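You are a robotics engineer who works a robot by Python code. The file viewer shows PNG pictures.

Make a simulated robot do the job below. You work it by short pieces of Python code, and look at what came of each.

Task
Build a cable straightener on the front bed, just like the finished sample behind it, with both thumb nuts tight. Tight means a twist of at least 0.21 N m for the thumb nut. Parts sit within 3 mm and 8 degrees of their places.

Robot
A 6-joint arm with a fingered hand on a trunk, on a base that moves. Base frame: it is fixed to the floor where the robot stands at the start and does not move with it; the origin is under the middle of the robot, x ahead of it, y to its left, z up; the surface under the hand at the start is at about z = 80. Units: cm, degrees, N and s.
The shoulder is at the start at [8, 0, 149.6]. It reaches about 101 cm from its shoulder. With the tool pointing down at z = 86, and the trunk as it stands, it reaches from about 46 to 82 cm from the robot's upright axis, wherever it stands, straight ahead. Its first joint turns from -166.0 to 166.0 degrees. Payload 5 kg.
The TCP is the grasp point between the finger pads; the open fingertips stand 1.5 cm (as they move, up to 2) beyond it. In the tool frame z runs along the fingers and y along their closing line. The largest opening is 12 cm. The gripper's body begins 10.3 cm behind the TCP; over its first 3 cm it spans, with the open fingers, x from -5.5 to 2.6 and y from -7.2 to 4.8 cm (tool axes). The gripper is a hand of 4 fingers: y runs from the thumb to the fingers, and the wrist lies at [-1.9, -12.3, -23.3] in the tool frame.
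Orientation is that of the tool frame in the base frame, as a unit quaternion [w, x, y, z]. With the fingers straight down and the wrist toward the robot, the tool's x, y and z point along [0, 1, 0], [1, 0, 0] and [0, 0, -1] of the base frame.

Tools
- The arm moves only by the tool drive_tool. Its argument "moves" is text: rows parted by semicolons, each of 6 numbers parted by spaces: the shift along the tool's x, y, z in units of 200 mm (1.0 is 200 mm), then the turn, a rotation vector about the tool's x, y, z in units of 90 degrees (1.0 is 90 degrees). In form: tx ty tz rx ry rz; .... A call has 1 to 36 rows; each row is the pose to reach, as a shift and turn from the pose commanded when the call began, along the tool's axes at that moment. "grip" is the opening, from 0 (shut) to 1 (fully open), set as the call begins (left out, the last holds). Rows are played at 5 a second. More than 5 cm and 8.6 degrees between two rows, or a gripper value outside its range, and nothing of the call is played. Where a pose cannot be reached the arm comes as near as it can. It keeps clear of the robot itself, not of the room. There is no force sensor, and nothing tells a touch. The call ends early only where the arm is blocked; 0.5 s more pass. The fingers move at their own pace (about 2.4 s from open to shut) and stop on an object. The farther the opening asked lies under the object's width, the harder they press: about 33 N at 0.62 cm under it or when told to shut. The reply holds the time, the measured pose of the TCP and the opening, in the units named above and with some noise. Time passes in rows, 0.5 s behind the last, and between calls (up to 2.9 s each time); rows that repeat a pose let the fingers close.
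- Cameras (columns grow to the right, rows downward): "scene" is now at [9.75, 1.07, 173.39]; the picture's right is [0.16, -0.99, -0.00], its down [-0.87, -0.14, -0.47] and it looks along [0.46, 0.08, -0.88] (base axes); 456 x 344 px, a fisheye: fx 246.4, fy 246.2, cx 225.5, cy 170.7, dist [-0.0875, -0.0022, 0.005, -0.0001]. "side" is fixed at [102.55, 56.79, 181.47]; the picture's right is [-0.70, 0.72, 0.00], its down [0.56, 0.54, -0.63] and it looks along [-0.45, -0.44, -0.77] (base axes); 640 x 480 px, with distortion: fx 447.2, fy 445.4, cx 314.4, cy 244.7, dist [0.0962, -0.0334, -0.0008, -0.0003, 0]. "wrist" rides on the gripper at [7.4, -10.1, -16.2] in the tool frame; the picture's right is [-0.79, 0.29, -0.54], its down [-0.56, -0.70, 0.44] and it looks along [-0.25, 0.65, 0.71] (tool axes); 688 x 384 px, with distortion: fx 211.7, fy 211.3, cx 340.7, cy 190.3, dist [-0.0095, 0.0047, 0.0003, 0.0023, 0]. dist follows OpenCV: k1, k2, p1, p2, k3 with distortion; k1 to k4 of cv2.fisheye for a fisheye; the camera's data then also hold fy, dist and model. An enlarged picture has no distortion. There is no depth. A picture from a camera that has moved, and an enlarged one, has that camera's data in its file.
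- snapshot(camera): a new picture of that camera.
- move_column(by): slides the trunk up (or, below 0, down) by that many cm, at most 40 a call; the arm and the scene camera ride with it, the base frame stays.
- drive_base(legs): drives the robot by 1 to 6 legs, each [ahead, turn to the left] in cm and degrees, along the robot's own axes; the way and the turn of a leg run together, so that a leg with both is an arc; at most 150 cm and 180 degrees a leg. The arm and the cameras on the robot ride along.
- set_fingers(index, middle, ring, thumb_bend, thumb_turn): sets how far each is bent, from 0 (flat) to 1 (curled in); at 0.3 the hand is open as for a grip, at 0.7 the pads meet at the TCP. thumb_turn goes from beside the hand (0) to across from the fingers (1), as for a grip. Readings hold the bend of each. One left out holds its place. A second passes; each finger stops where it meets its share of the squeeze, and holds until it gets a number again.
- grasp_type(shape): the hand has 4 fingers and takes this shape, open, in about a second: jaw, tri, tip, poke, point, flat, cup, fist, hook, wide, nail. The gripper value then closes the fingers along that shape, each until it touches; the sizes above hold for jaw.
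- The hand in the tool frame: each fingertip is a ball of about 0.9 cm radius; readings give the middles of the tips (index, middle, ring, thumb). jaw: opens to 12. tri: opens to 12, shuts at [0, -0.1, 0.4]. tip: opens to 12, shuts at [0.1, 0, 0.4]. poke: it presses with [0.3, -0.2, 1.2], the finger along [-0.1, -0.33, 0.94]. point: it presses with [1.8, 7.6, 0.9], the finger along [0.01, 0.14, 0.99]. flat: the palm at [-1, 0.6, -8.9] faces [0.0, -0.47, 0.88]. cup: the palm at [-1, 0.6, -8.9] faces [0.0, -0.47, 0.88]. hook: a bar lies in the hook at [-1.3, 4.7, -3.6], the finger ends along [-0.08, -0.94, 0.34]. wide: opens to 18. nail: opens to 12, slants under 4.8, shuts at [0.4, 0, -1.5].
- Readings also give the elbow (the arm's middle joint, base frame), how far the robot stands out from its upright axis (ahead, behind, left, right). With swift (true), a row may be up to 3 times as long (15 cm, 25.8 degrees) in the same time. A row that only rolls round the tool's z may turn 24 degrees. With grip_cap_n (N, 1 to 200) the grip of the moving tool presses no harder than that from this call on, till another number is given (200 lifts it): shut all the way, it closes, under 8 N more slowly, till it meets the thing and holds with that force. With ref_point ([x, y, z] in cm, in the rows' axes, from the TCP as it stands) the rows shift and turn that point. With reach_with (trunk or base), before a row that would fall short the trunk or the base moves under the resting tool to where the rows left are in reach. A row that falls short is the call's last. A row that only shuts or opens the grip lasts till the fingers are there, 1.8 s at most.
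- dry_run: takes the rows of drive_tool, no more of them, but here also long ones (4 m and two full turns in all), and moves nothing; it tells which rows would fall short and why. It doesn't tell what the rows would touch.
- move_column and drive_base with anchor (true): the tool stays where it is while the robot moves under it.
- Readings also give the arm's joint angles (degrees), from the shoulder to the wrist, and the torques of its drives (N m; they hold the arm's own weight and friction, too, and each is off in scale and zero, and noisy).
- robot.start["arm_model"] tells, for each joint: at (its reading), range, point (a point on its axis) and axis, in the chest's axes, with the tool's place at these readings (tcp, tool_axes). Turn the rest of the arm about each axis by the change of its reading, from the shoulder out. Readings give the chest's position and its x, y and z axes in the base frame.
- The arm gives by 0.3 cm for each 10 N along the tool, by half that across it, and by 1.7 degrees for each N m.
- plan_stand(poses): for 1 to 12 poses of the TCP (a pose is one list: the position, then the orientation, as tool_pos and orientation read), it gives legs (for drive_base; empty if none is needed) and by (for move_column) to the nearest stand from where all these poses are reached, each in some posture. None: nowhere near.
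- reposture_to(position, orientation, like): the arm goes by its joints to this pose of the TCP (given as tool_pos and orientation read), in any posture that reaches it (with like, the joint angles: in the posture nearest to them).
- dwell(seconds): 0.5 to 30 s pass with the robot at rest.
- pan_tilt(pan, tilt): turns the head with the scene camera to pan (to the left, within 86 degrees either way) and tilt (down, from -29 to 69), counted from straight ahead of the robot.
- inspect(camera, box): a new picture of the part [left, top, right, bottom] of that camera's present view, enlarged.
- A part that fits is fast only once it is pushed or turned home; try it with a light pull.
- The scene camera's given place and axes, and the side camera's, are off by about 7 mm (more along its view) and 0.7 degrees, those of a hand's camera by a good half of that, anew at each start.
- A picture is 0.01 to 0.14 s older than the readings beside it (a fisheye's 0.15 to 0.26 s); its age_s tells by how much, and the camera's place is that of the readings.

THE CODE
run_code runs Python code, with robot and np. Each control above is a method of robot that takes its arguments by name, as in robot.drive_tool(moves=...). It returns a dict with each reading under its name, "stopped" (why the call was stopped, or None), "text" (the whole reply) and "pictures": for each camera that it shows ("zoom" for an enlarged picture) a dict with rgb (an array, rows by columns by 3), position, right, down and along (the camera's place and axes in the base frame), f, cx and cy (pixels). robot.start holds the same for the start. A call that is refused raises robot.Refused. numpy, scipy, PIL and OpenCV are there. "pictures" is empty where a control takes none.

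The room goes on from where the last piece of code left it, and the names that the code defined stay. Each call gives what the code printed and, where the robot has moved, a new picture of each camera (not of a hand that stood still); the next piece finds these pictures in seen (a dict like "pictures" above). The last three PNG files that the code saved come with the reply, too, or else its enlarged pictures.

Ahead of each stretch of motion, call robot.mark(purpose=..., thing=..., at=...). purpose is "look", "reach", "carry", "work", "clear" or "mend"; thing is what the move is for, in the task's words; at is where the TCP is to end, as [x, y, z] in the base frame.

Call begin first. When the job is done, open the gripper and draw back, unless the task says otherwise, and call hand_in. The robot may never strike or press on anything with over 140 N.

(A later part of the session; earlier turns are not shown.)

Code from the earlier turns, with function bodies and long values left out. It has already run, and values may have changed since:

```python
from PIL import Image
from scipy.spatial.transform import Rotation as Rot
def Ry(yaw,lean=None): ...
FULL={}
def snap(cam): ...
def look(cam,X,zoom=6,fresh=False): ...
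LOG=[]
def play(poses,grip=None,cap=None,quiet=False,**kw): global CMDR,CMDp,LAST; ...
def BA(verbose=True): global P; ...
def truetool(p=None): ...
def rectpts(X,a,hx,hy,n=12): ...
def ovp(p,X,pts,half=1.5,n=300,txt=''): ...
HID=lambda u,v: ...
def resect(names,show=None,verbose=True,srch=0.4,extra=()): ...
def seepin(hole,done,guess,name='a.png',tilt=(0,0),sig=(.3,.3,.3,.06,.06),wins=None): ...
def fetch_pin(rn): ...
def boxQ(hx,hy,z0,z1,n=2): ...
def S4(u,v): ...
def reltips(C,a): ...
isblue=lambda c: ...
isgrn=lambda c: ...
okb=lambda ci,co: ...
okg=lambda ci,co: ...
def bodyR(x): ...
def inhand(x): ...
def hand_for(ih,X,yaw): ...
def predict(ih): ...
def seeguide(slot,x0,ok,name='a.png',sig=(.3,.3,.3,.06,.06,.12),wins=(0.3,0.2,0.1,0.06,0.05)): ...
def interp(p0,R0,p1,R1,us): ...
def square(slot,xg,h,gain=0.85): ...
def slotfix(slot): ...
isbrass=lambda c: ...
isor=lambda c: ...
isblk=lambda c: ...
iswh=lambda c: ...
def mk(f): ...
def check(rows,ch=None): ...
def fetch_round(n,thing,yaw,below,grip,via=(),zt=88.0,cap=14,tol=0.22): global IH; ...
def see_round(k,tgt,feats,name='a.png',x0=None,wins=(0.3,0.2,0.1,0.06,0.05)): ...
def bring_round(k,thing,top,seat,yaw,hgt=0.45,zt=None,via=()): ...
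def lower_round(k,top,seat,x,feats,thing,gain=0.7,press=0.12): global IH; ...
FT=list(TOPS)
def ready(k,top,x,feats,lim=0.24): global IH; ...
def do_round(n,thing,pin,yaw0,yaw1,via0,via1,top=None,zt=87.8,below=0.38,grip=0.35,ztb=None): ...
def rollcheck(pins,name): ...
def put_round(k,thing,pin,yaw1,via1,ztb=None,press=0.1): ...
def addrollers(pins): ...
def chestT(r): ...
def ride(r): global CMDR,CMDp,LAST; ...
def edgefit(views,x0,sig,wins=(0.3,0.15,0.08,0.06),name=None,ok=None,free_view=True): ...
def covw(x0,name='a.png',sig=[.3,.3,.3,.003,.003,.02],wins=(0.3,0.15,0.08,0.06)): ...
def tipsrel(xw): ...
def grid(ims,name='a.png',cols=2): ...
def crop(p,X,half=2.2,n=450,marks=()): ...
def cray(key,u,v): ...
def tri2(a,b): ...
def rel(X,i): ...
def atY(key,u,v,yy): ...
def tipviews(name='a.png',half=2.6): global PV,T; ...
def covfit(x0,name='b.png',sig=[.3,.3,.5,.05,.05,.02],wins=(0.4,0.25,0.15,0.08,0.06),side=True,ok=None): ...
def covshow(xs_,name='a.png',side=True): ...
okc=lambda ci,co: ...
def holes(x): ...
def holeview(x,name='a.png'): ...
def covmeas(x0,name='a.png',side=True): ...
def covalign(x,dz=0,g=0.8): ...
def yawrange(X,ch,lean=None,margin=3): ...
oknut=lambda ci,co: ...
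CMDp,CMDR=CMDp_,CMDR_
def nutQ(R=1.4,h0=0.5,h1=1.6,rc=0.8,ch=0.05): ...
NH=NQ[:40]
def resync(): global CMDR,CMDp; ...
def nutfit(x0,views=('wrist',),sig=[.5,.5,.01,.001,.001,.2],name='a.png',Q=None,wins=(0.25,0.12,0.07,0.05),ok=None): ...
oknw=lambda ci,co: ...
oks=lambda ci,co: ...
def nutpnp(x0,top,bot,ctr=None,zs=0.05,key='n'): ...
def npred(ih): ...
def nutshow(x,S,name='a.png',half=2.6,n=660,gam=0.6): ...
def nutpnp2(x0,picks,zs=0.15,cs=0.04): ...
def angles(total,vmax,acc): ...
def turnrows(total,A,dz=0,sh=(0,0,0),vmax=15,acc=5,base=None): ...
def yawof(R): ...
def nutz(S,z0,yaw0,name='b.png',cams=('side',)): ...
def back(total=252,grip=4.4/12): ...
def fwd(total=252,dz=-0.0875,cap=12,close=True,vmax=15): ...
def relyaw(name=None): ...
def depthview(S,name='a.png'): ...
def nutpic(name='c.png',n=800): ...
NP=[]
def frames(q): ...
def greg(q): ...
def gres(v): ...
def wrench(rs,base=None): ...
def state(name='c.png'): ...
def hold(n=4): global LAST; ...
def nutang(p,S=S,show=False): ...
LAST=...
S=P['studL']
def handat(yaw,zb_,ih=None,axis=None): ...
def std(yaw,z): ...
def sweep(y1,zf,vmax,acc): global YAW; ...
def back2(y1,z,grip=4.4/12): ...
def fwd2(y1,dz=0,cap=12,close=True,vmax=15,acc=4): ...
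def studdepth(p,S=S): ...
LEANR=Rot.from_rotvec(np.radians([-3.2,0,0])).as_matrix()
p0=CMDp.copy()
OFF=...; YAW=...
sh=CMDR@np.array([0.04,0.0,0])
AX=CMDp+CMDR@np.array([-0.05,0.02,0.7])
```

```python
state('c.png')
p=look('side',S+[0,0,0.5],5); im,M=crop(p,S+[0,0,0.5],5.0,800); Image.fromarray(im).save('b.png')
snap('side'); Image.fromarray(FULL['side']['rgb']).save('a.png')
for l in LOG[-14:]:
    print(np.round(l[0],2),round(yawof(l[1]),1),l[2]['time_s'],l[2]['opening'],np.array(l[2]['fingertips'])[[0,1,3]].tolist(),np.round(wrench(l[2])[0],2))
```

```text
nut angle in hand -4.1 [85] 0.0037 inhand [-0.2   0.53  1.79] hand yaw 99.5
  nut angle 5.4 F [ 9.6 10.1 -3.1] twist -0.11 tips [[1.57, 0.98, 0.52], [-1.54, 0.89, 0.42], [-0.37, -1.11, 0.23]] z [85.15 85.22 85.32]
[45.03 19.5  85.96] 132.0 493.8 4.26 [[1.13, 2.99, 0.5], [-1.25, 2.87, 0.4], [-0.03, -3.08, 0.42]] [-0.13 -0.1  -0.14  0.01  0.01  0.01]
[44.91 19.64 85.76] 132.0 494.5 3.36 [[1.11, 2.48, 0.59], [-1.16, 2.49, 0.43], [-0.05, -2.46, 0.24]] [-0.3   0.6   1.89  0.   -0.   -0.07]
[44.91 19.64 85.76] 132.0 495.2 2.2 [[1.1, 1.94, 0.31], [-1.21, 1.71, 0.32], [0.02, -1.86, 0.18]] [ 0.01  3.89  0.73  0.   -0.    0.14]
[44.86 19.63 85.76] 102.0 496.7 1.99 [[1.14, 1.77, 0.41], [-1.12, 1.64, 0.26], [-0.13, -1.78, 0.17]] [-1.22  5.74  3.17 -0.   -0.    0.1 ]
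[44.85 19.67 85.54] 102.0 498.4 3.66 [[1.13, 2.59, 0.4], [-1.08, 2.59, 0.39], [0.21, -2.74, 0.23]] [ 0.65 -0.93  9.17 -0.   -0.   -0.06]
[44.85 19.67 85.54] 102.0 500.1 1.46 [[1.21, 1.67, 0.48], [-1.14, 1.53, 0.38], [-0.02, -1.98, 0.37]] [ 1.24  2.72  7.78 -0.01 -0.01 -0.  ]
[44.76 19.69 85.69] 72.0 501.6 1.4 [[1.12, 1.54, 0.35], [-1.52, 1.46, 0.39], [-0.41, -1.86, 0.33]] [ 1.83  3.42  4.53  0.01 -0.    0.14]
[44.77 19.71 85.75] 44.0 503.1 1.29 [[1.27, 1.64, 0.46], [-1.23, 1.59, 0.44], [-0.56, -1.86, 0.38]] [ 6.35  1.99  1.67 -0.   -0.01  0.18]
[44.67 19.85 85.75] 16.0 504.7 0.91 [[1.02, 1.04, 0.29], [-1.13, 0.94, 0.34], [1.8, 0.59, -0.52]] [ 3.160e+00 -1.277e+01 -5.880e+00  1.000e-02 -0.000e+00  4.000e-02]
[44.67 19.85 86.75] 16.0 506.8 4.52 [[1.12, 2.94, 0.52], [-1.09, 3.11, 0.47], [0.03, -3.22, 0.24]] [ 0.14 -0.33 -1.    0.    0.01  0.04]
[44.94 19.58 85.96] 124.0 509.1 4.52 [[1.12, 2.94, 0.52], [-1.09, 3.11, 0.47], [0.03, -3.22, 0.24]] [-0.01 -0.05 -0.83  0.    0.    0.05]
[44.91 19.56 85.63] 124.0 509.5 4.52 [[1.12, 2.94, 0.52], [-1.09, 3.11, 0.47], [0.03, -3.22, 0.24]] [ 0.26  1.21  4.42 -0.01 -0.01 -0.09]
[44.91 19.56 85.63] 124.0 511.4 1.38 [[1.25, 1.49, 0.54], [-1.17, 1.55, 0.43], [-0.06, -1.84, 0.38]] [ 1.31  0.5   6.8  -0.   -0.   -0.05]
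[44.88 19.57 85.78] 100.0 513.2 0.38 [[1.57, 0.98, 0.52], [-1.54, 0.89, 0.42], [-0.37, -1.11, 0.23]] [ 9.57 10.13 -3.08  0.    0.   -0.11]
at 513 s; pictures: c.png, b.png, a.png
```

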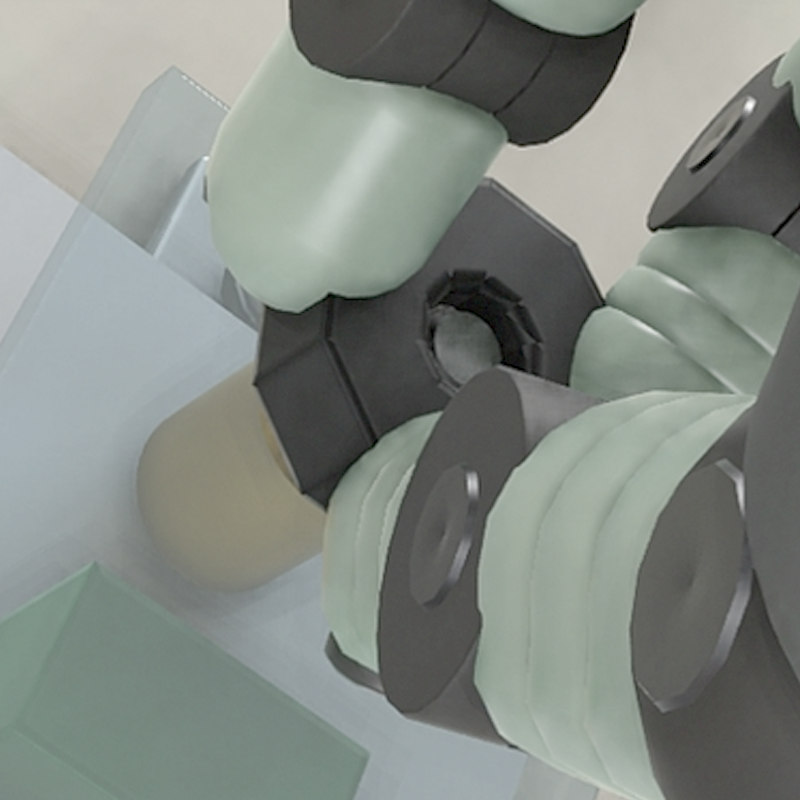

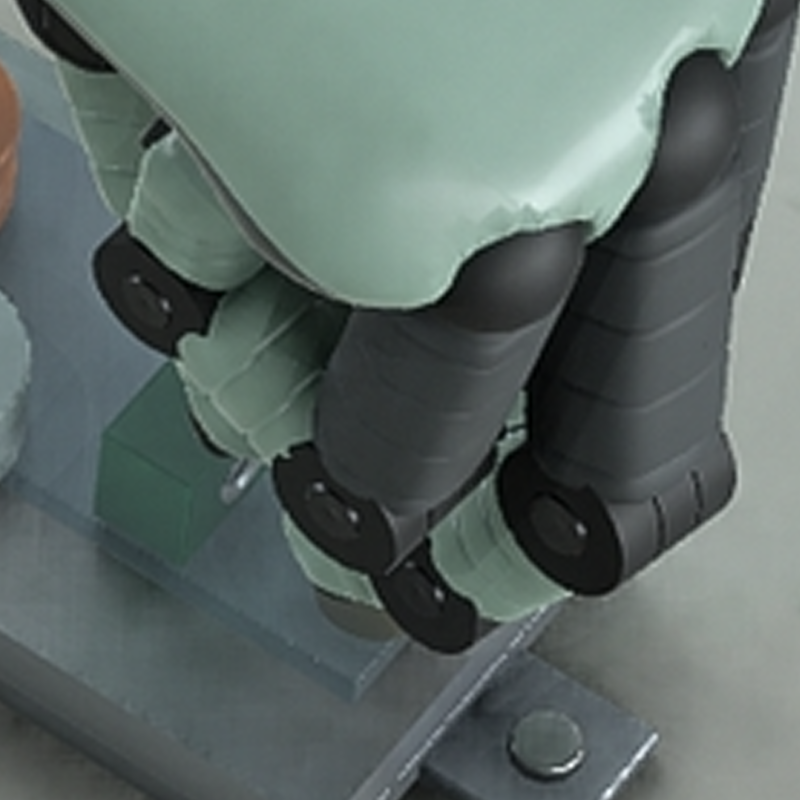

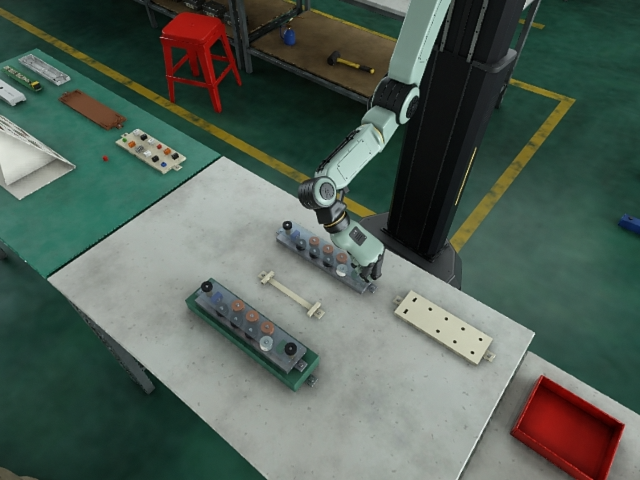

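```python
print(type(NH)); 
try:
    for a in NH:
        a=np.array(a); print(a.shape,np.round(np.unique(np.round(np.c_[np.hypot(a[:,0],a[:,1]),a[:,2]],2),axis=0),2).tolist())
except Exception as e: print(e,NH)
for i,l in enumerate(LOG[-75:]):
    w=wrench(l[2])[0]
    print(i,np.round(l[0],2).tolist(),round(yawof(l[1]),1),l[2]['time_s'],l[2]['tool_pos'],l[2]['opening'],np.array(l[2]['fingertips'])[[0,1,3]].tolist(),np.round(w[:3],1).tolist(),round(w[5],2), l[2]['bend'])
print(np.degrees(Rot.from_matrix(LEANR).as_rotvec()))
```

```text
.56] 4.33 [[1.13, 3.05, 0.5], [-1.13, 3.04, 0.49], [0.01, -3.05, 0.21]] [-0.0, 0.4, 0.0] -0.04 [0.56, 0.56, 0.95, 0.55, 1.0]
31 [47.54, -7.08, 85.72] 30.0 390.6 [47.45, -7.07, 85.58] 1.84 [[1.02, 1.7, 0.41], [-1.2, 1.52, 0.49], [0.04, -2.64, 0.4]] [-0.6, -0.7, 1.1] -0.06 [0.64, 0.65, 1.0, 0.59, 1.0]
32 [47.52, -7.02, 85.72] 5.0 395.7 [47.62, -7.02, 85.64] 1.54 [[1.29, 1.33, 0.53], [-0.97, 1.73, 0.53], [-0.62, -2.11, 0.21]] [-0.9, -1.0, -2.1] 0.09 [0.67, 0.64, 1.0, 0.61, 1.0]
33 [47.51, -6.97, 85.72] -15.0 397.2 [47.51, -6.91, 85.69] 1.36 [[1.25, 1.21, 0.36], [-1.29, 1.6, 0.49], [-0.7, -1.95, 0.23]] [-2.9, 0.9, -0.9] 0.15 [0.68, 0.65, 1.0, 0.62, 1.0]
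34 [47.51, -6.97, 85.72] -15.0 399.4 [47.49, -7.13, 85.66] 1.16 [[1.48, 1.14, 0.43], [-1.05, 1.5, 0.47], [-0.38, -1.94, 0.22]] [3.1, -1.4, -1.6] 0.1 [0.68, 0.65, 1.0, 0.62, 1.0]
35 [47.54, -6.91, 85.72] -40.0 400.7 [47.75, -6.89, 85.72] 1.28 [[1.08, 1.2, 0.51], [-0.91, 1.77, 0.55], [-0.68, -1.92, 0.21]] [-4.6, -2.7, -1.1] 0.25 [0.68, 0.64, 1.0, 0.62, 1.0]
36 [47.59, -6.87, 85.72] -68.0 402.1 [47.88, -6.84, 85.61] 1.38 [[1.01, 1.38, 0.51], [-1.75, 1.39, 0.38], [-0.68, -1.92, 0.21]] [-5.0, -0.6, -1.1] 0.28 [0.67, 0.67, 1.0, 0.62, 1.0]
37 [47.62, -6.85, 85.72] -80.0 404.2 [47.66, -6.92, 85.52] 1.14 [[1.46, 0.97, 0.41], [-1.04, 1.68, 0.51], [-0.75, -1.82, 0.24]] [-0.7, -3.4, -1.6] 0.42 [0.69, 0.65, 1.0, 0.62, 1.0]
38 [47.62, -6.85, 85.84] -80.0 405.8 [47.63, -6.91, 85.8] 1.57 [[1.5, 1.26, 0.52], [-1.1, 1.91, 0.55], [-0.8, -1.99, 0.22]] [-2.7, -1.2, -0.4] 0.18 [0.67, 0.63, 1.0, 0.62, 1.0]
39 [47.62, -6.85, 85.72] -80.0 407.4 [47.58, -7.03, 85.81] 2.33 [[1.1, 1.91, 0.56], [-1.15, 2.17, 0.41], [-0.03, -2.52, 0.37]] [-0.1, 1.9, 4.2] -0.05 [0.63, 0.62, 0.95, 0.61, 1.0]
40 [47.66, -6.86, 85.72] -110.0 408.9 [47.86, -6.96, 85.67] 1.41 [[1.3, 1.28, 0.35], [-1.22, 1.87, 0.4], [-0.63, -1.71, 0.26]] [-4.3, 2.8, 2.1] 0.18 [0.68, 0.64, 1.0, 0.64, 1.0]
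41 [47.67, -6.87, 85.72] -126.0 409.9 [47.87, -7.07, 85.78] 1.36 [[1.18, 1.22, 0.41], [-1.18, 1.8, 0.46], [-0.63, -1.71, 0.26]] [-7.2, 1.4, -0.3] 0.31 [0.68, 0.64, 1.0, 0.64, 1.0]
42 [47.67, -6.87, 85.82] -126.0 413.0 [47.69, -6.9, 85.84] 4.38 [[1.19, 3.0, 0.5], [-1.12, 3.14, 0.41], [0.08, -3.59, 0.32]] [-0.8, 1.1, 1.2] -0.08 [0.55, 0.55, 0.95, 0.55, 1.0]
43 [43.52, -40.39, 83.93] 5.4 417.3 [43.29, -40.44, 83.76] 4.26 [[1.19, 3.0, 0.5], [-1.12, 3.14, 0.41], [0.02, -3.18, 0.41]] [0.3, -1.0, -0.3] 0.04 [0.55, 0.55, 0.95, 0.56, 1.0]
44 [43.75, -40.42, 81.8] 5.4 418.3 [43.44, -40.47, 81.75] 4.26 [[1.19, 3.0, 0.5], [-1.12, 3.14, 0.41], [0.02, -3.18, 0.41]] [0.3, -0.3, -0.7] -0.02 [0.55, 0.55, 0.95, 0.56, 1.0]
45 [43.75, -40.42, 81.8] 5.4 420.2 [43.44, -40.46, 81.74] 1.67 [[1.16, 1.65, 0.51], [-1.06, 1.59, 0.51], [-0.01, -2.18, 0.3]] [0.1, -0.8, -0.8] -0.0 [0.65, 0.65, 0.99, 0.62, 1.0]
46 [45.33, 19.58, 87.76] 139.9 424.9 [45.22, 19.49, 87.54] 1.72 [[1.16, 1.51, 0.47], [-1.15, 1.65, 0.45], [0.05, -2.1, 0.32]] [0.2, 0.1, -0.8] -0.03 [0.66, 0.65, 1.0, 0.62, 1.0]
47 [45.02, 19.61, 87.21] 139.9 426.0 [45.14, 19.66, 87.01] 1.71 [[1.16, 1.51, 0.47], [-1.17, 1.75, 0.59], [0.05, -2.1, 0.32]] [0.1, -0.2, -0.9] -0.01 [0.66, 0.65, 1.0, 0.62, 1.0]
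48 [44.93, 19.63, 86.45] 139.9 427.4 [45.07, 19.7, 86.36] 1.71 [[1.16, 1.51, 0.47], [-1.17, 1.75, 0.59], [0.05, -2.1, 0.32]] [-0.8, 0.3, 0.4] -0.12 [0.66, 0.65, 1.0, 0.62, 1.0]
49 [44.92, 19.76, 86.16] -116.1 432.4 [45.17, 19.64, 86.15] 1.74 [[1.16, 1.51, 0.47], [-1.11, 1.72, 0.54], [-0.03, -1.99, 0.35]] [-0.8, -2.4, 3.3] 0.15 [0.66, 0.64, 1.0, 0.62, 1.0]
50 [45.01, 19.55, 86.13] 144.0 438.0 [45.18, 19.41, 85.95] 4.4 [[1.11, 3.11, 0.56], [-1.07, 3.15, 0.48], [-0.04, -3.14, 0.42]] [-0.4, -0.0, -0.7] 0.01 [0.55, 0.55, 0.95, 0.56, 1.0]
51 [44.97, 19.71, 86.07] -116.0 444.5 [45.14, 19.74, 86.06] 1.9 [[1.16, 1.81, 0.4], [-1.22, 1.64, 0.48], [-0.05, -1.86, 0.34]] [3.1, 1.0, -2.8] 0.09 [0.65, 0.65, 1.0, 0.64, 1.0]
52 [45.01, 19.55, 86.04] 144.0 449.9 [45.19, 19.53, 85.96] 4.49 [[1.25, 3.13, 0.36], [-1.17, 3.06, 0.55], [0.05, -3.22, 0.39]] [0.9, 0.6, 1.0] -0.03 [0.55, 0.55, 0.95, 0.55, 1.0]
53 [44.97, 19.71, 85.98] -116.0 456.2 [45.09, 19.69, 85.88] 1.66 [[1.15, 1.74, 0.48], [-1.13, 1.72, 0.47], [-0.01, -1.97, 0.28]] [-0.0, -0.3, 3.4] 0.06 [0.64, 0.65, 1.0, 0.64, 1.0]
54 [45.01, 19.55, 85.97] 144.0 461.8 [44.97, 19.6, 85.81] 4.34 [[1.15, 3.13, 0.47], [-1.14, 3.12, 0.5], [-0.02, -3.18, 0.48]] [0.4, 0.3, 0.5] -0.07 [0.55, 0.55, 0.95, 0.55, 1.0]
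55 [44.97, 19.71, 85.91] -116.0 467.9 [44.94, 19.62, 85.79] 1.75 [[1.13, 1.66, 0.47], [-1.14, 1.63, 0.51], [-0.09, -2.06, 0.26]] [2.7, -1.4, -0.4] 0.08 [0.65, 0.65, 1.0, 0.63, 1.0]
56 [45.01, 19.55, 85.91] 144.0 473.6 [45.19, 19.48, 85.75] 4.42 [[1.17, 3.13, 0.49], [-1.09, 3.14, 0.52], [0.01, -3.16, 0.3]] [-0.1, 0.6, 0.7] -0.04 [0.55, 0.55, 0.95, 0.55, 1.0]
57 [44.98, 19.71, 85.88] -120.0 480.0 [45.17, 19.7, 85.76] 1.54 [[1.15, 1.49, 0.51], [-1.09, 1.7, 0.52], [-0.08, -1.98, 0.38]] [-0.1, -1.3, 2.1] 0.04 [0.65, 0.64, 1.0, 0.63, 1.0]
58 [45.02, 19.55, 85.9] 146.0 485.7 [45.19, 19.58, 85.81] 4.43 [[1.08, 3.16, 0.46], [-1.07, 3.17, 0.42], [0.05, -3.17, 0.47]] [0.4, -0.2, 1.0] 0.1 [0.55, 0.55, 0.95, 0.56, 1.0]
59 [44.95, 19.5, 85.83] 146.0 486.3 [45.09, 19.43, 85.8] 3.57 [[1.12, 2.74, 0.46], [-1.1, 2.49, 0.41], [-0.04, -2.84, 0.4]] [0.5, 1.3, 2.2] 0.12 [0.58, 0.58, 0.95, 0.58, 1.0]
60 [44.81, 19.61, 85.83] 0.0 489.8 [44.72, 19.58, 85.78] 2.41 [[1.05, 1.95, 0.35], [-1.2, 1.87, 0.27], [0.0, -1.63, 0.09]] [0.4, 5.8, 1.0] 0.16 [0.64, 0.65, 1.0, 0.63, 1.0]
61 [45.03, 19.5, 85.96] 132.0 493.8 [45.22, 19.48, 85.89] 4.26 [[1.13, 2.99, 0.5], [-1.25, 2.87, 0.4], [-0.03, -3.08, 0.42]] [-0.1, -0.1, -0.1] 0.01 [0.56, 0.57, 0.95, 0.56, 1.0]
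62 [44.91, 19.64, 85.76] 132.0 494.5 [45.12, 19.45, 85.77] 3.36 [[1.11, 2.48, 0.59], [-1.16, 2.49, 0.43], [-0.05, -2.46, 0.24]] [-0.3, 0.6, 1.9] -0.07 [0.59, 0.59, 0.95, 0.59, 1.0]
63 [44.91, 19.64, 85.76] 132.0 495.2 [45.16, 19.37, 85.79] 2.2 [[1.1, 1.94, 0.31], [-1.21, 1.71, 0.32], [0.02, -1.86, 0.18]] [0.0, 3.9, 0.7] 0.14 [0.64, 0.66, 0.99, 0.63, 1.0]
64 [44.86, 19.63, 85.76] 102.0 496.7 [45.12, 19.4, 85.79] 1.99 [[1.14, 1.77, 0.41], [-1.12, 1.64, 0.26], [-0.13, -1.78, 0.17]] [-1.2, 5.7, 3.2] 0.1 [0.65, 0.66, 1.0, 0.62, 1.0]
65 [44.85, 19.67, 85.54] 102.0 498.4 [45.05, 19.79, 85.74] 3.66 [[1.13, 2.59, 0.4], [-1.08, 2.59, 0.39], [0.21, -2.74, 0.23]] [0.7, -0.9, 9.2] -0.06 [0.59, 0.59, 0.95, 0.58, 1.0]
66 [44.85, 19.67, 85.54] 102.0 500.1 [45.21, 19.59, 85.62] 1.46 [[1.21, 1.67, 0.48], [-1.14, 1.53, 0.38], [-0.02, -1.98, 0.37]] [1.2, 2.7, 7.8] -0.0 [0.65, 0.66, 0.98, 0.64, 1.0]
67 [44.76, 19.69, 85.69] 72.0 501.6 [44.91, 19.55, 85.65] 1.4 [[1.12, 1.54, 0.35], [-1.52, 1.46, 0.39], [-0.41, -1.86, 0.33]] [1.8, 3.4, 4.5] 0.14 [0.66, 0.67, 1.0, 0.64, 1.0]
68 [44.77, 19.71, 85.75] 44.0 503.1 [44.95, 19.53, 85.61] 1.29 [[1.27, 1.64, 0.46], [-1.23, 1.59, 0.44], [-0.56, -1.86, 0.38]] [6.3, 2.0, 1.7] 0.18 [0.66, 0.67, 1.0, 0.64, 1.0]
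69 [44.67, 19.85, 85.75] 16.0 504.7 [45.37, 19.85, 85.54] 0.91 [[1.02, 1.04, 0.29], [-1.13, 0.94, 0.34], [1.8, 0.59, -0.52]] [3.2, -12.8, -5.9] 0.04 [0.71, 0.7, 1.0, 0.74, 0.95]
70 [44.67, 19.85, 86.75] 16.0 506.8 [44.69, 19.77, 86.48] 4.52 [[1.12, 2.94, 0.52], [-1.09, 3.11, 0.47], [0.03, -3.22, 0.24]] [0.1, -0.3, -1.0] 0.04 [0.56, 0.55, 0.95, 0.55, 1.0]
71 [44.94, 19.58, 85.96] 124.0 509.1 [45.09, 19.51, 85.86] 4.52 [[1.12, 2.94, 0.52], [-1.09, 3.11, 0.47], [0.03, -3.22, 0.24]] [-0.0, -0.1, -0.8] 0.05 [0.56, 0.55, 0.95, 0.55, 1.0]
72 [44.91, 19.56, 85.63] 124.0 509.5 [45.17, 19.44, 85.81] 4.52 [[1.12, 2.94, 0.52], [-1.09, 3.11, 0.47], [0.03, -3.22, 0.24]] [0.3, 1.2, 4.4] -0.09 [0.56, 0.55, 0.95, 0.55, 1.0]
73 [44.91, 19.56, 85.63] 124.0 511.4 [45.13, 19.42, 85.83] 1.38 [[1.25, 1.49, 0.54], [-1.17, 1.55, 0.43], [-0.06, -1.84, 0.38]] [1.3, 0.5, 6.8] -0.05 [0.66, 0.66, 0.95, 0.65, 1.0]
74 [44.88, 19.57, 85.78] 100.0 513.2 [45.21, 19.28, 85.56] 0.38 [[1.57, 0.98, 0.52], [-1.54, 0.89, 0.42], [-0.37, -1.11, 0.23]] [9.6, 10.1, -3.1] -0.11 [0.69, 0.7, 1.0, 0.67, 1.0]
[-3.2  0.   0. ]
at 513 s; pictures: none, as the robot has not moved
```

```python
try:
    for a in NH:
        a=np.array(a); print(a.shape,np.round(np.unique(np.round(np.c_[np.hypot(a[:,0],a[:,1]),a[:,2]],2),axis=0),2).tolist())
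except Exception as e: print(e,str(NH)[:600])
for i,l in enumerate(LOG[-52:-32]):
    w=wrench(l[2])[0]
    print(i,np.round(l[0],2).tolist(),round(yawof(l[1]),1),l[2]['time_s'],l[2]['tool_pos'],l[2]['opening'],np.array(l[2]['fingertips'])[[0,1,3]].tolist(),np.round(w[:3],1).tolist(),round(w[5],2))
print({k:np.round(v,2).tolist() for k,v in P.items() if 'stud' in k or 'cov' in k.lower()})
```

```text
too many indices for array: array is 1-dimensional, but 2 were indexed [[ 1.35000000e+00  0.00000000e+00  5.00000000e-01]
 [ 1.40000000e+00  0.00000000e+00  5.50000000e-01]
 [ 1.40000000e+00  0.00000000e+00  1.45000000e+00]
 [ 1.35000000e+00  0.00000000e+00  1.50000000e+00]
 [ 1.09217294e+00  7.93510091e-01  5.00000000e-01]
 [ 1.13262379e+00  8.22899353e-01  5.50000000e-01]
 [ 1.13262379e+00  8.22899353e-01  1.45000000e+00]
 [ 1.09217294e+00  7.93510091e-01  1.50000000e+00]
 [ 4.17172942e-01  1.28392630e+00  5.00000000e-01]
 [ 4.32623792e-01  1.33147912e+00  5.50000000e-01]
 [ 4.32623792e-01  1.33147912e+00  1.45000000e+00]
 [ 4.17172942e-01  1.28392630e+00  1.50
0 [47.56, -7.12, 86.0] 90.0 372.2 [47.53, -7.29, 86.04] 4.48 [[1.07, 3.07, 0.5], [-1.11, 3.04, 0.55], [0.01, -3.21, 0.28]] [0.0, -0.3, 0.1] 0.05
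1 [47.4, -7.06, 86.0] 45.0 375.0 [47.35, -7.09, 86.07] 1.9 [[1.24, 1.69, 0.57], [-1.27, 1.94, 0.45], [0.03, -1.99, 0.33]] [-2.4, -0.5, -2.5] 0.07
2 [47.33, -6.91, 86.0] -0.0 376.9 [47.45, -6.93, 86.02] 1.79 [[1.1, 1.8, 0.55], [-1.27, 1.94, 0.45], [-0.02, -1.96, 0.32]] [-3.6, -2.2, 1.1] 0.05
3 [47.39, -6.75, 86.0] -45.0 378.6 [47.49, -6.76, 86.05] 1.79 [[1.09, 1.68, 0.48], [-1.27, 1.94, 0.45], [-0.14, -1.88, 0.32]] [-5.5, -3.3, -1.7] 0.02
4 [47.47, -6.7, 86.0] -72.0 379.8 [47.64, -6.73, 86.06] 1.74 [[1.15, 1.53, 0.49], [-1.09, 1.97, 0.51], [-0.08, -1.81, 0.3]] [-4.5, -3.1, -0.4] 0.05
5 [47.57, -6.68, 86.0] -99.0 381.2 [47.73, -6.88, 86.41] 1.49 [[1.06, 0.98, 0.29], [-1.24, 1.85, 0.48], [-0.23, -1.02, 0.06]] [-5.8, -3.6, 8.4] 0.09
6 [47.37, -7.02, 85.76] 30.0 385.0 [47.32, -7.17, 85.68] 4.33 [[1.13, 3.05, 0.5], [-1.13, 3.04, 0.49], [0.01, -3.05, 0.21]] [-0.4, 0.9, 0.8] 0.06
7 [47.54, -7.08, 85.72] 30.0 385.4 [47.47, -7.27, 85.56] 4.33 [[1.13, 3.05, 0.5], [-1.13, 3.04, 0.49], [0.01, -3.05, 0.21]] [-0.0, 0.4, 0.0] -0.04
8 [47.54, -7.08, 85.72] 30.0 390.6 [47.45, -7.07, 85.58] 1.84 [[1.02, 1.7, 0.41], [-1.2, 1.52, 0.49], [0.04, -2.64, 0.4]] [-0.6, -0.7, 1.1] -0.06
9 [47.52, -7.02, 85.72] 5.0 395.7 [47.62, -7.02, 85.64] 1.54 [[1.29, 1.33, 0.53], [-0.97, 1.73, 0.53], [-0.62, -2.11, 0.21]] [-0.9, -1.0, -2.1] 0.09
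10 [47.51, -6.97, 85.72] -15.0 397.2 [47.51, -6.91, 85.69] 1.36 [[1.25, 1.21, 0.36], [-1.29, 1.6, 0.49], [-0.7, -1.95, 0.23]] [-2.9, 0.9, -0.9] 0.15
11 [47.51, -6.97, 85.72] -15.0 399.4 [47.49, -7.13, 85.66] 1.16 [[1.48, 1.14, 0.43], [-1.05, 1.5, 0.47], [-0.38, -1.94, 0.22]] [3.1, -1.4, -1.6] 0.1
12 [47.54, -6.91, 85.72] -40.0 400.7 [47.75, -6.89, 85.72] 1.28 [[1.08, 1.2, 0.51], [-0.91, 1.77, 0.55], [-0.68, -1.92, 0.21]] [-4.6, -2.7, -1.1] 0.25
13 [47.59, -6.87, 85.72] -68.0 402.1 [47.88, -6.84, 85.61] 1.38 [[1.01, 1.38, 0.51], [-1.75, 1.39, 0.38], [-0.68, -1.92, 0.21]] [-5.0, -0.6, -1.1] 0.28
14 [47.62, -6.85, 85.72] -80.0 404.2 [47.66, -6.92, 85.52] 1.14 [[1.46, 0.97, 0.41], [-1.04, 1.68, 0.51], [-0.75, -1.82, 0.24]] [-0.7, -3.4, -1.6] 0.42
15 [47.62, -6.85, 85.84] -80.0 405.8 [47.63, -6.91, 85.8] 1.57 [[1.5, 1.26, 0.52], [-1.1, 1.91, 0.55], [-0.8, -1.99, 0.22]] [-2.7, -1.2, -0.4] 0.18
16 [47.62, -6.85, 85.72] -80.0 407.4 [47.58, -7.03, 85.81] 2.33 [[1.1, 1.91, 0.56], [-1.15, 2.17, 0.41], [-0.03, -2.52, 0.37]] [-0.1, 1.9, 4.2] -0.05
17 [47.66, -6.86, 85.72] -110.0 408.9 [47.86, -6.96, 85.67] 1.41 [[1.3, 1.28, 0.35], [-1.22, 1.87, 0.4], [-0.63, -1.71, 0.26]] [-4.3, 2.8, 2.1] 0.18
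18 [47.67, -6.87, 85.72] -126.0 409.9 [47.87, -7.07, 85.78] 1.36 [[1.18, 1.22, 0.41], [-1.18, 1.8, 0.46], [-0.63, -1.71, 0.26]] [-7.2, 1.4, -0.3] 0.31
19 [47.67, -6.87, 85.82] -126.0 413.0 [47.69, -6.9, 85.84] 4.38 [[1.19, 3.0, 0.5], [-1.12, 3.14, 0.41], [0.08, -3.59, 0.32]] [-0.8, 1.1, 1.2] -0.08
{'covL': [91.72, -12.46, 80.71], 'covR': [95.15, -38.71, 80.71], 'sstudL': [74.88, 22.47, 89.36], 'sstudR': [77.46, -4.18, 89.36], 'studL': [45.09, 19.58, 85.3], 'studR': [47.66, -7.07, 85.3]}
at 513 s; pictures: none, as the robot has not moved
```

```python
YAW=100.
def std(yaw,z):
    R=Ry(yaw)@LEANR; p=S-R@np.array([XO,0.08,0.8]); p[2]=z; return p-OFF,R
XO=0.07; OFF=np.array([0.2,-0.09,-0.08])
p,R=std(100,85.70); print(p,CMDp)
robot.mark(purpose='mend',thing='left thumb nut',at=[float(v) for v in np.round(p,1)])
rows=[(CMDp,CMDR),(CMDp,CMDR),((CMDp+p)/2,R),(p,R)]
play(rows,grip=3.5/12)
state('c.png'); print(LAST['bend'])
```

```text
[44.98354813 19.56350398 85.78      ] [44.87891036 19.5684593  85.78      ]
t 514.9 pos [45.01, 19.57, 85.82] err [0.03 0.01 0.04] rot [-0.25  0.51 -0.11] open 3.55 tips [1.11, 2.69, 0.52] [0.02, -2.82, 0.39] tq [0.47, 16.82, -1.12, 8.32, 1.37, 0.13, 0.12]
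nut angle in hand -4.1 [190] 0.0042 inhand [-0.14  0.12  1.77] hand yaw 99.8
  nut angle 5.7 F [-0.1  0.8  2.6] twist 0.03 tips [[1.11, 2.69, 0.52], [-1.09, 2.69, 0.52], [0.02, -2.82, 0.39]] z [85.4  85.38 85.23]
[0.58, 0.58, 0.95, 0.58, 1.0]
at 515 s; pictures: scene, wrist, side, c.png
```

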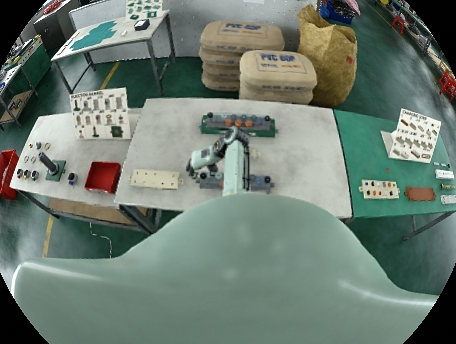

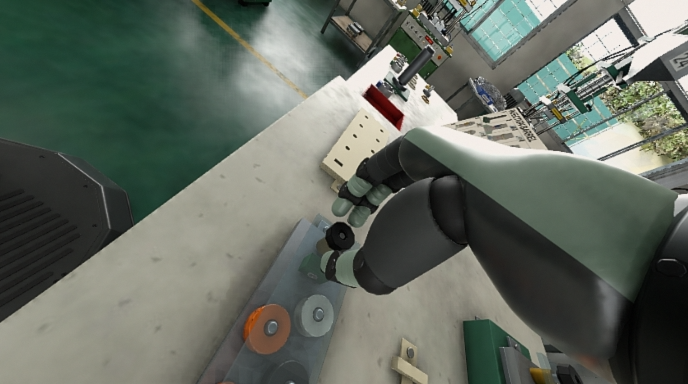

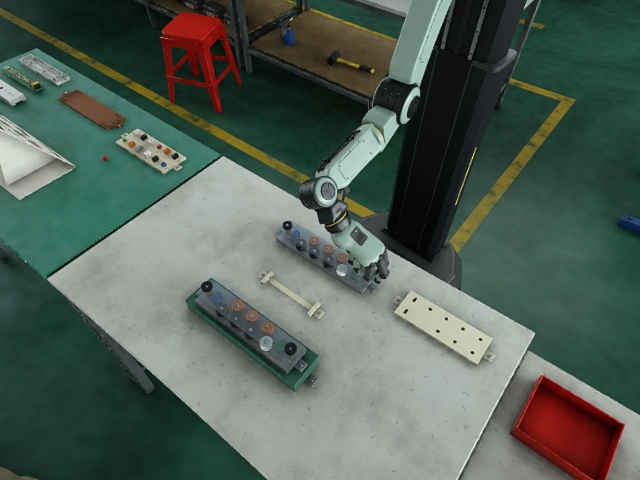

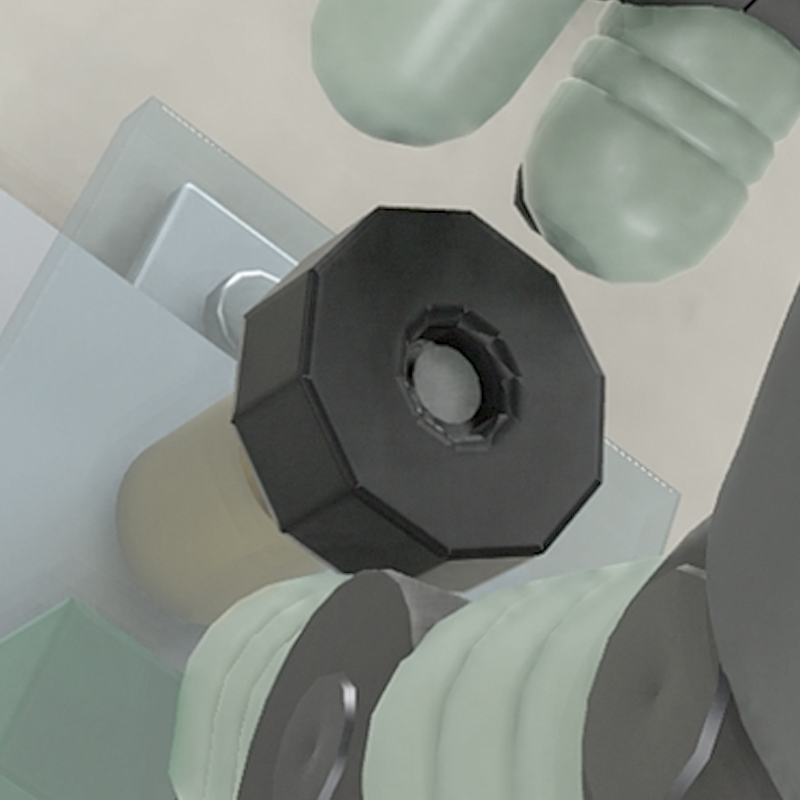

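```python
p=CMDp+CMDR@np.array([-0.13,0,0]); p[2]=85.70
robot.mark(purpose='work',thing='left thumb nut',at=[float(v) for v in np.round(p,1)])
play([(p,CMDR),(p,CMDR)],grip=0,cap=27)
state('c.png'); print(LAST['bend'])
```

```text
t 515.8 pos [45.23, 19.48, 85.74] err [ 0.12 -0.11  0.04] rot [-0.25  0.51 -0.11] open 1.86 tips [1.23, 1.88, 0.53] [-0.06, -2.09, 0.4] tq [0.59, 15.13, -0.68, 7.34, 0.77, 0.1, 0.07]
nut angle in hand -4.0 [150] 0.0035 inhand [0.18 0.09 1.69] hand yaw 99.8
  nut angle 5.8 F [0.3 0.1 6. ] twist 0.01 tips [[1.23, 1.88, 0.53], [-1.1, 1.78, 0.48], [-0.06, -2.09, 0.4]] z [85.36 85.38 85.28]
[0.63, 0.64, 0.95, 0.63, 1.0]
at 516 s; pictures: scene, wrist, side, c.png
```

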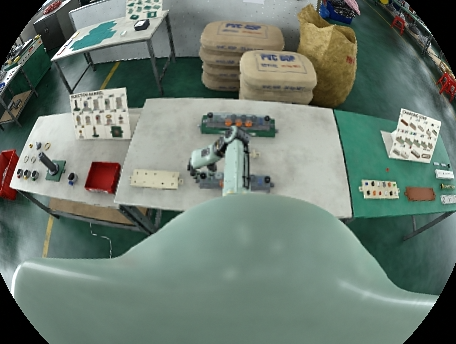

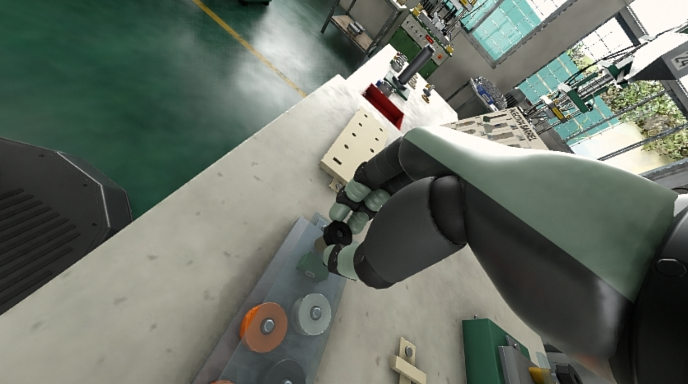

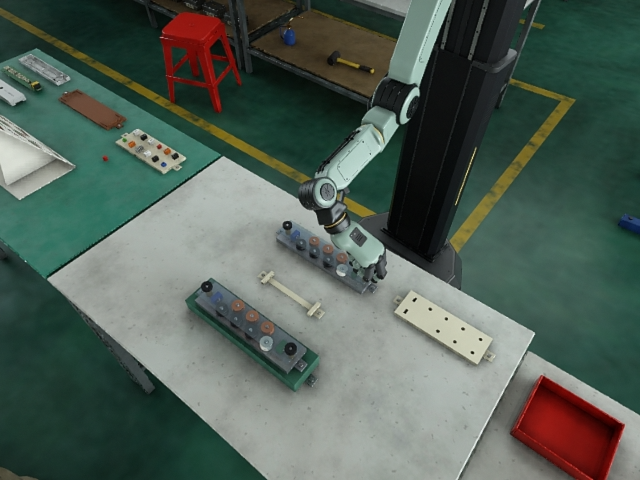

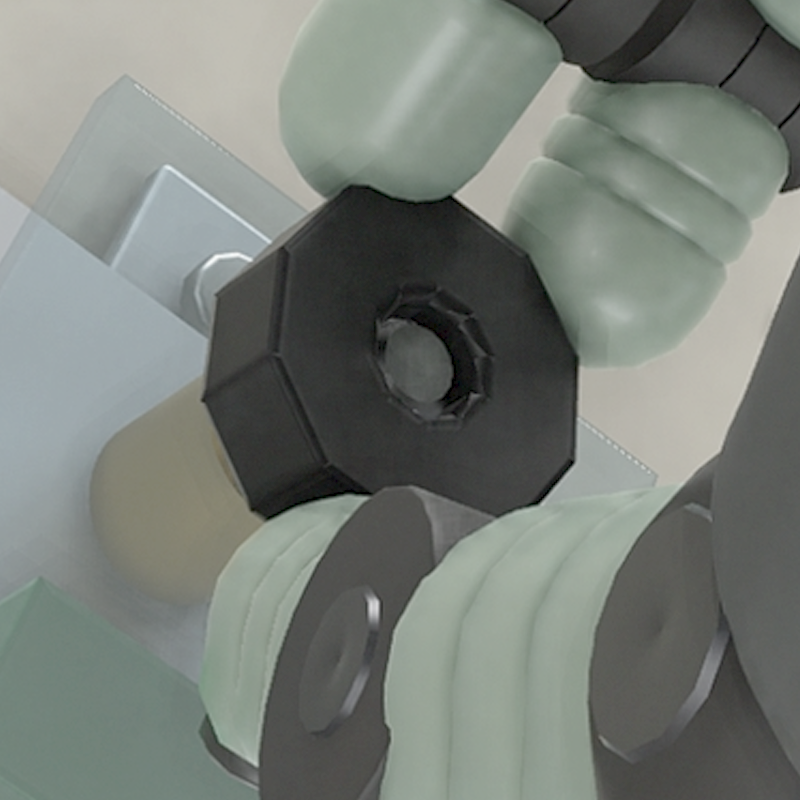

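```python
AX=CMDp+CMDR@np.array([0.12,0.08,0.7])
sh=CMDR@np.array([0.05,0,0]); sh[2]=0
rows=turnrows(-26,AX,dz=0.04,sh=sh,vmax=8,acc=3); print(len(rows),check(rows))
play(rows)
state('c.png'); print(LAST['bend'])
```

```text
6 (np.float64(0.0), array([ -8.,   9.,  68.,  38., -87., -92.]), array([ -7.,  18.,  81.,  40., -75., -71.]))
t 517.5 pos [45.31, 19.42, 85.65] err [ 0.3  -0.11 -0.09] rot [-0.25  0.37 -0.09] open 0.52 tips [1.36, 1.08, 0.48] [-0.63, -1.33, 0.2] tq [-0.89, 13.82, -0.94, 9.14, 2.1, -0.25, 0.42]
nut angle in hand -14.6 [110] 0.0032 inhand [0.22 0.08 1.54] hand yaw 73.9
  nut angle 5.4 F [ 3.8  1.1 -0.8] twist 0.11 tips [[1.36, 1.08, 0.48], [-1.04, 0.97, 0.44], [-0.63, -1.33, 0.2]] z [85.2  85.22 85.35]
[0.68, 0.7, 1.0, 0.67, 1.0]
at 517 s; pictures: scene, wrist, side, c.png
```

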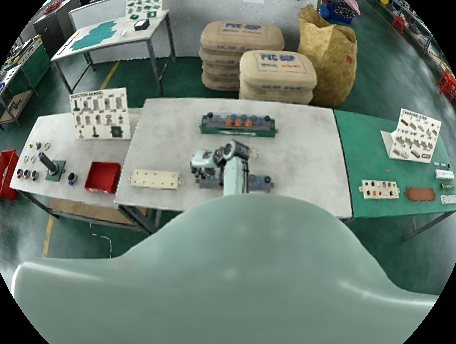

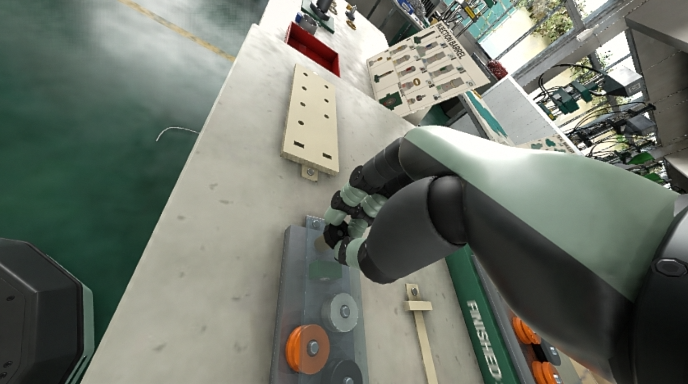

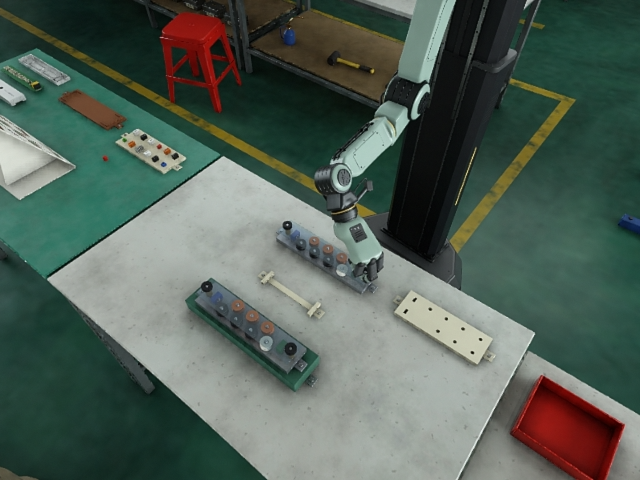

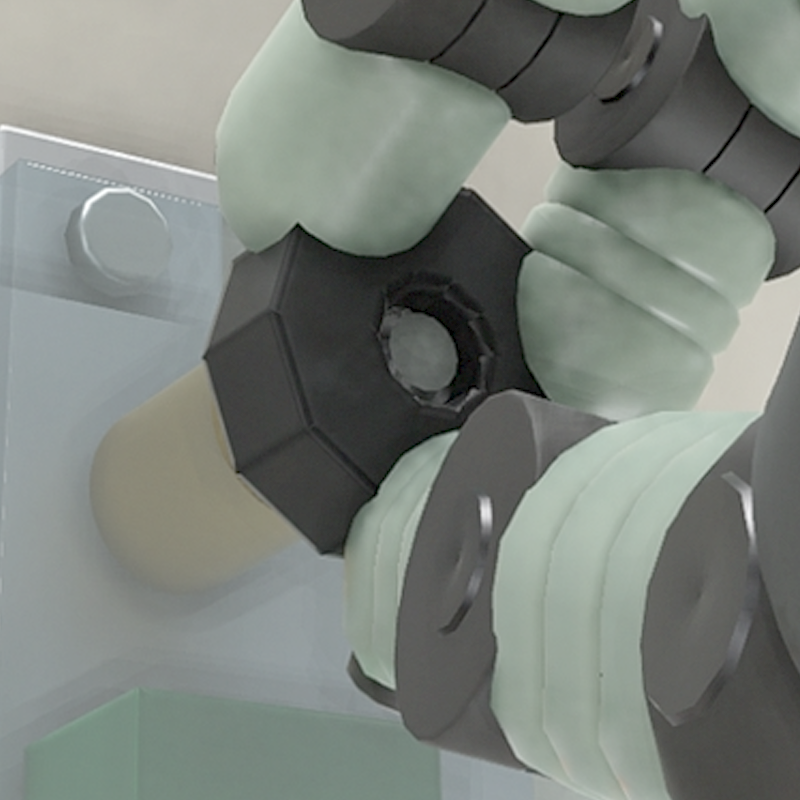

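```python
print([round(n[0],1) for n in NP])
sel=[n for n in NP if 390<n[0]<411 or 499<n[0]<504][:12]
from PIL import ImageDraw
W=400; im=Image.new('RGB',(W*4,W*3))
for i,n in enumerate(sel):
    t=Image.fromarray(n[1]).resize((W,W)); ImageDraw.Draw(t).text((5,5),str(n[0]),fill=(255,0,0)); im.paste(t,(W*(i%4),W*(i//4)))
im.save('a.png')
```

```text
[378.6, 379.8, 381.2, 390.6, 395.7, 397.2, 398.7, 399.4, 400.7, 402.1, 403.1, 404.2, 405.2, 406.6, 407.4, 408.9, 409.9, 410.9, 413.0, 480.0, 485.7, 489.8, 493.8, 495.2, 496.7, 500.1, 501.6, 503.1, 504.7, 509.1, 511.4, 513.2, 513.2, 514.9, 515.8, 517.5]
at 517 s; pictures: a.png
```

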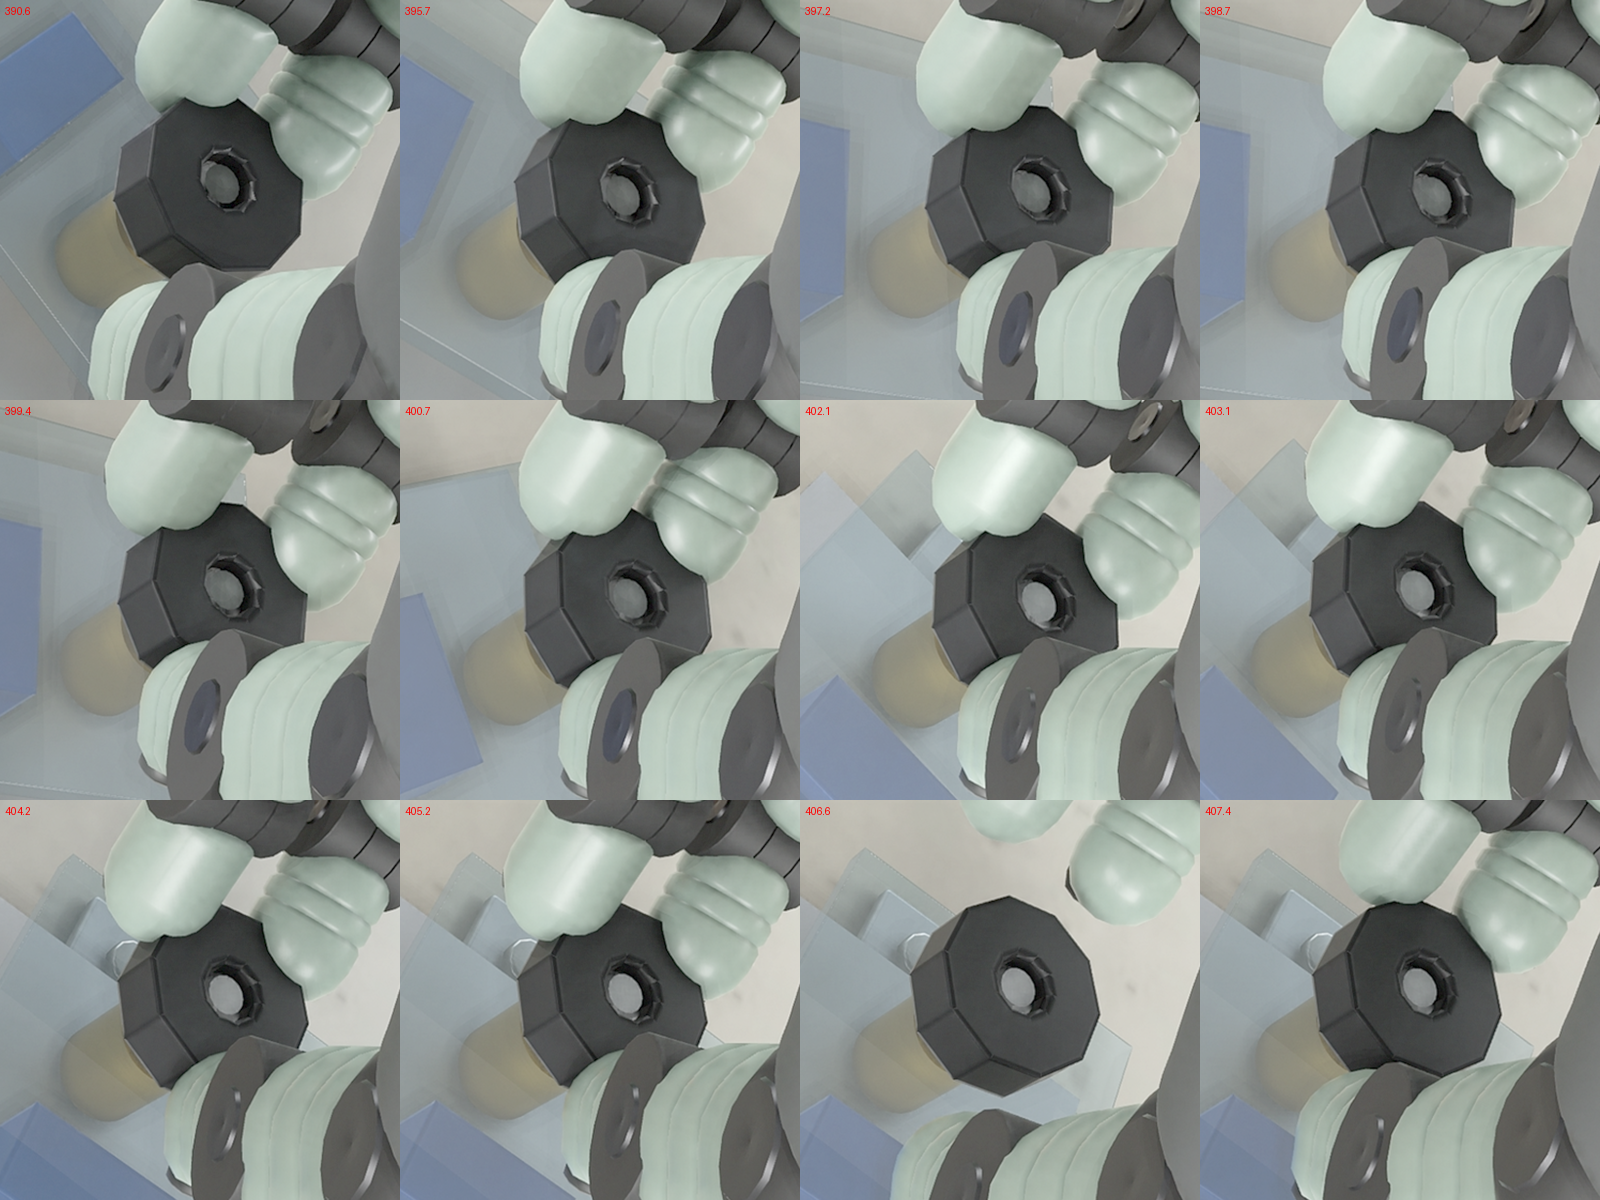

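```python
rs=hold(4)
for r_ in rs: print(r_['opening'],np.array(r_['fingertips'])[[0,1,3]].tolist(),r_['tool_pos'],r_['bend'])
state('c.png')
```

```text
[[-0.89 13.82 -0.94  9.14  2.1  -0.25  0.42]
 [-0.37 13.68 -1.24  9.13  2.07 -0.34  0.43]
 [-0.2  14.28 -1.    8.66  2.09 -0.35  0.41]
 [-1.73 12.63 -0.99  8.72  2.14 -0.74  0.61]
 [-0.63 12.38 -0.99  9.12  2.18 -0.79  0.67]]
F [ 4.7  0.5 -1.4] twist 0.177 +- 0.059
0.52 [[1.36, 1.08, 0.48], [-1.04, 0.97, 0.44], [-0.63, -1.33, 0.2]] [45.31, 19.42, 85.65] [0.68, 0.7, 1.0, 0.67, 1.0]
0.53 [[1.36, 1.08, 0.48], [-1.04, 0.97, 0.44], [-0.63, -1.33, 0.2]] [45.31, 19.43, 85.65] [0.68, 0.7, 1.0, 0.67, 1.0]
0.52 [[1.26, 1.19, 0.47], [-1.22, 0.99, 0.4], [-0.63, -1.33, 0.2]] [45.3, 19.42, 85.66] [0.67, 0.7, 1.0, 0.66, 1.0]
0.53 [[1.19, 1.37, 0.56], [-1.13, 1.04, 0.43], [-0.55, -1.33, 0.2]] [45.3, 19.43, 85.56] [0.66, 0.7, 1.0, 0.66, 1.0]
0.53 [[1.14, 1.4, 0.6], [-1.13, 1.04, 0.43], [-0.55, -1.33, 0.2]] [45.3, 19.43, 85.56] [0.65, 0.7, 1.0, 0.66, 1.0]
nut angle in hand -16.8 [107] 0.0046 inhand [0.34 0.05 1.49] hand yaw 74.3
  nut angle 3.5 F [ 6.1 -0.3 -2.2] twist 0.32 tips [[1.14, 1.4, 0.6], [-1.13, 1.04, 0.43], [-0.55, -1.33, 0.2]] z [85.04 85.18 85.3 ]
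at 520 s; pictures: scene, wrist, side, c.png
```

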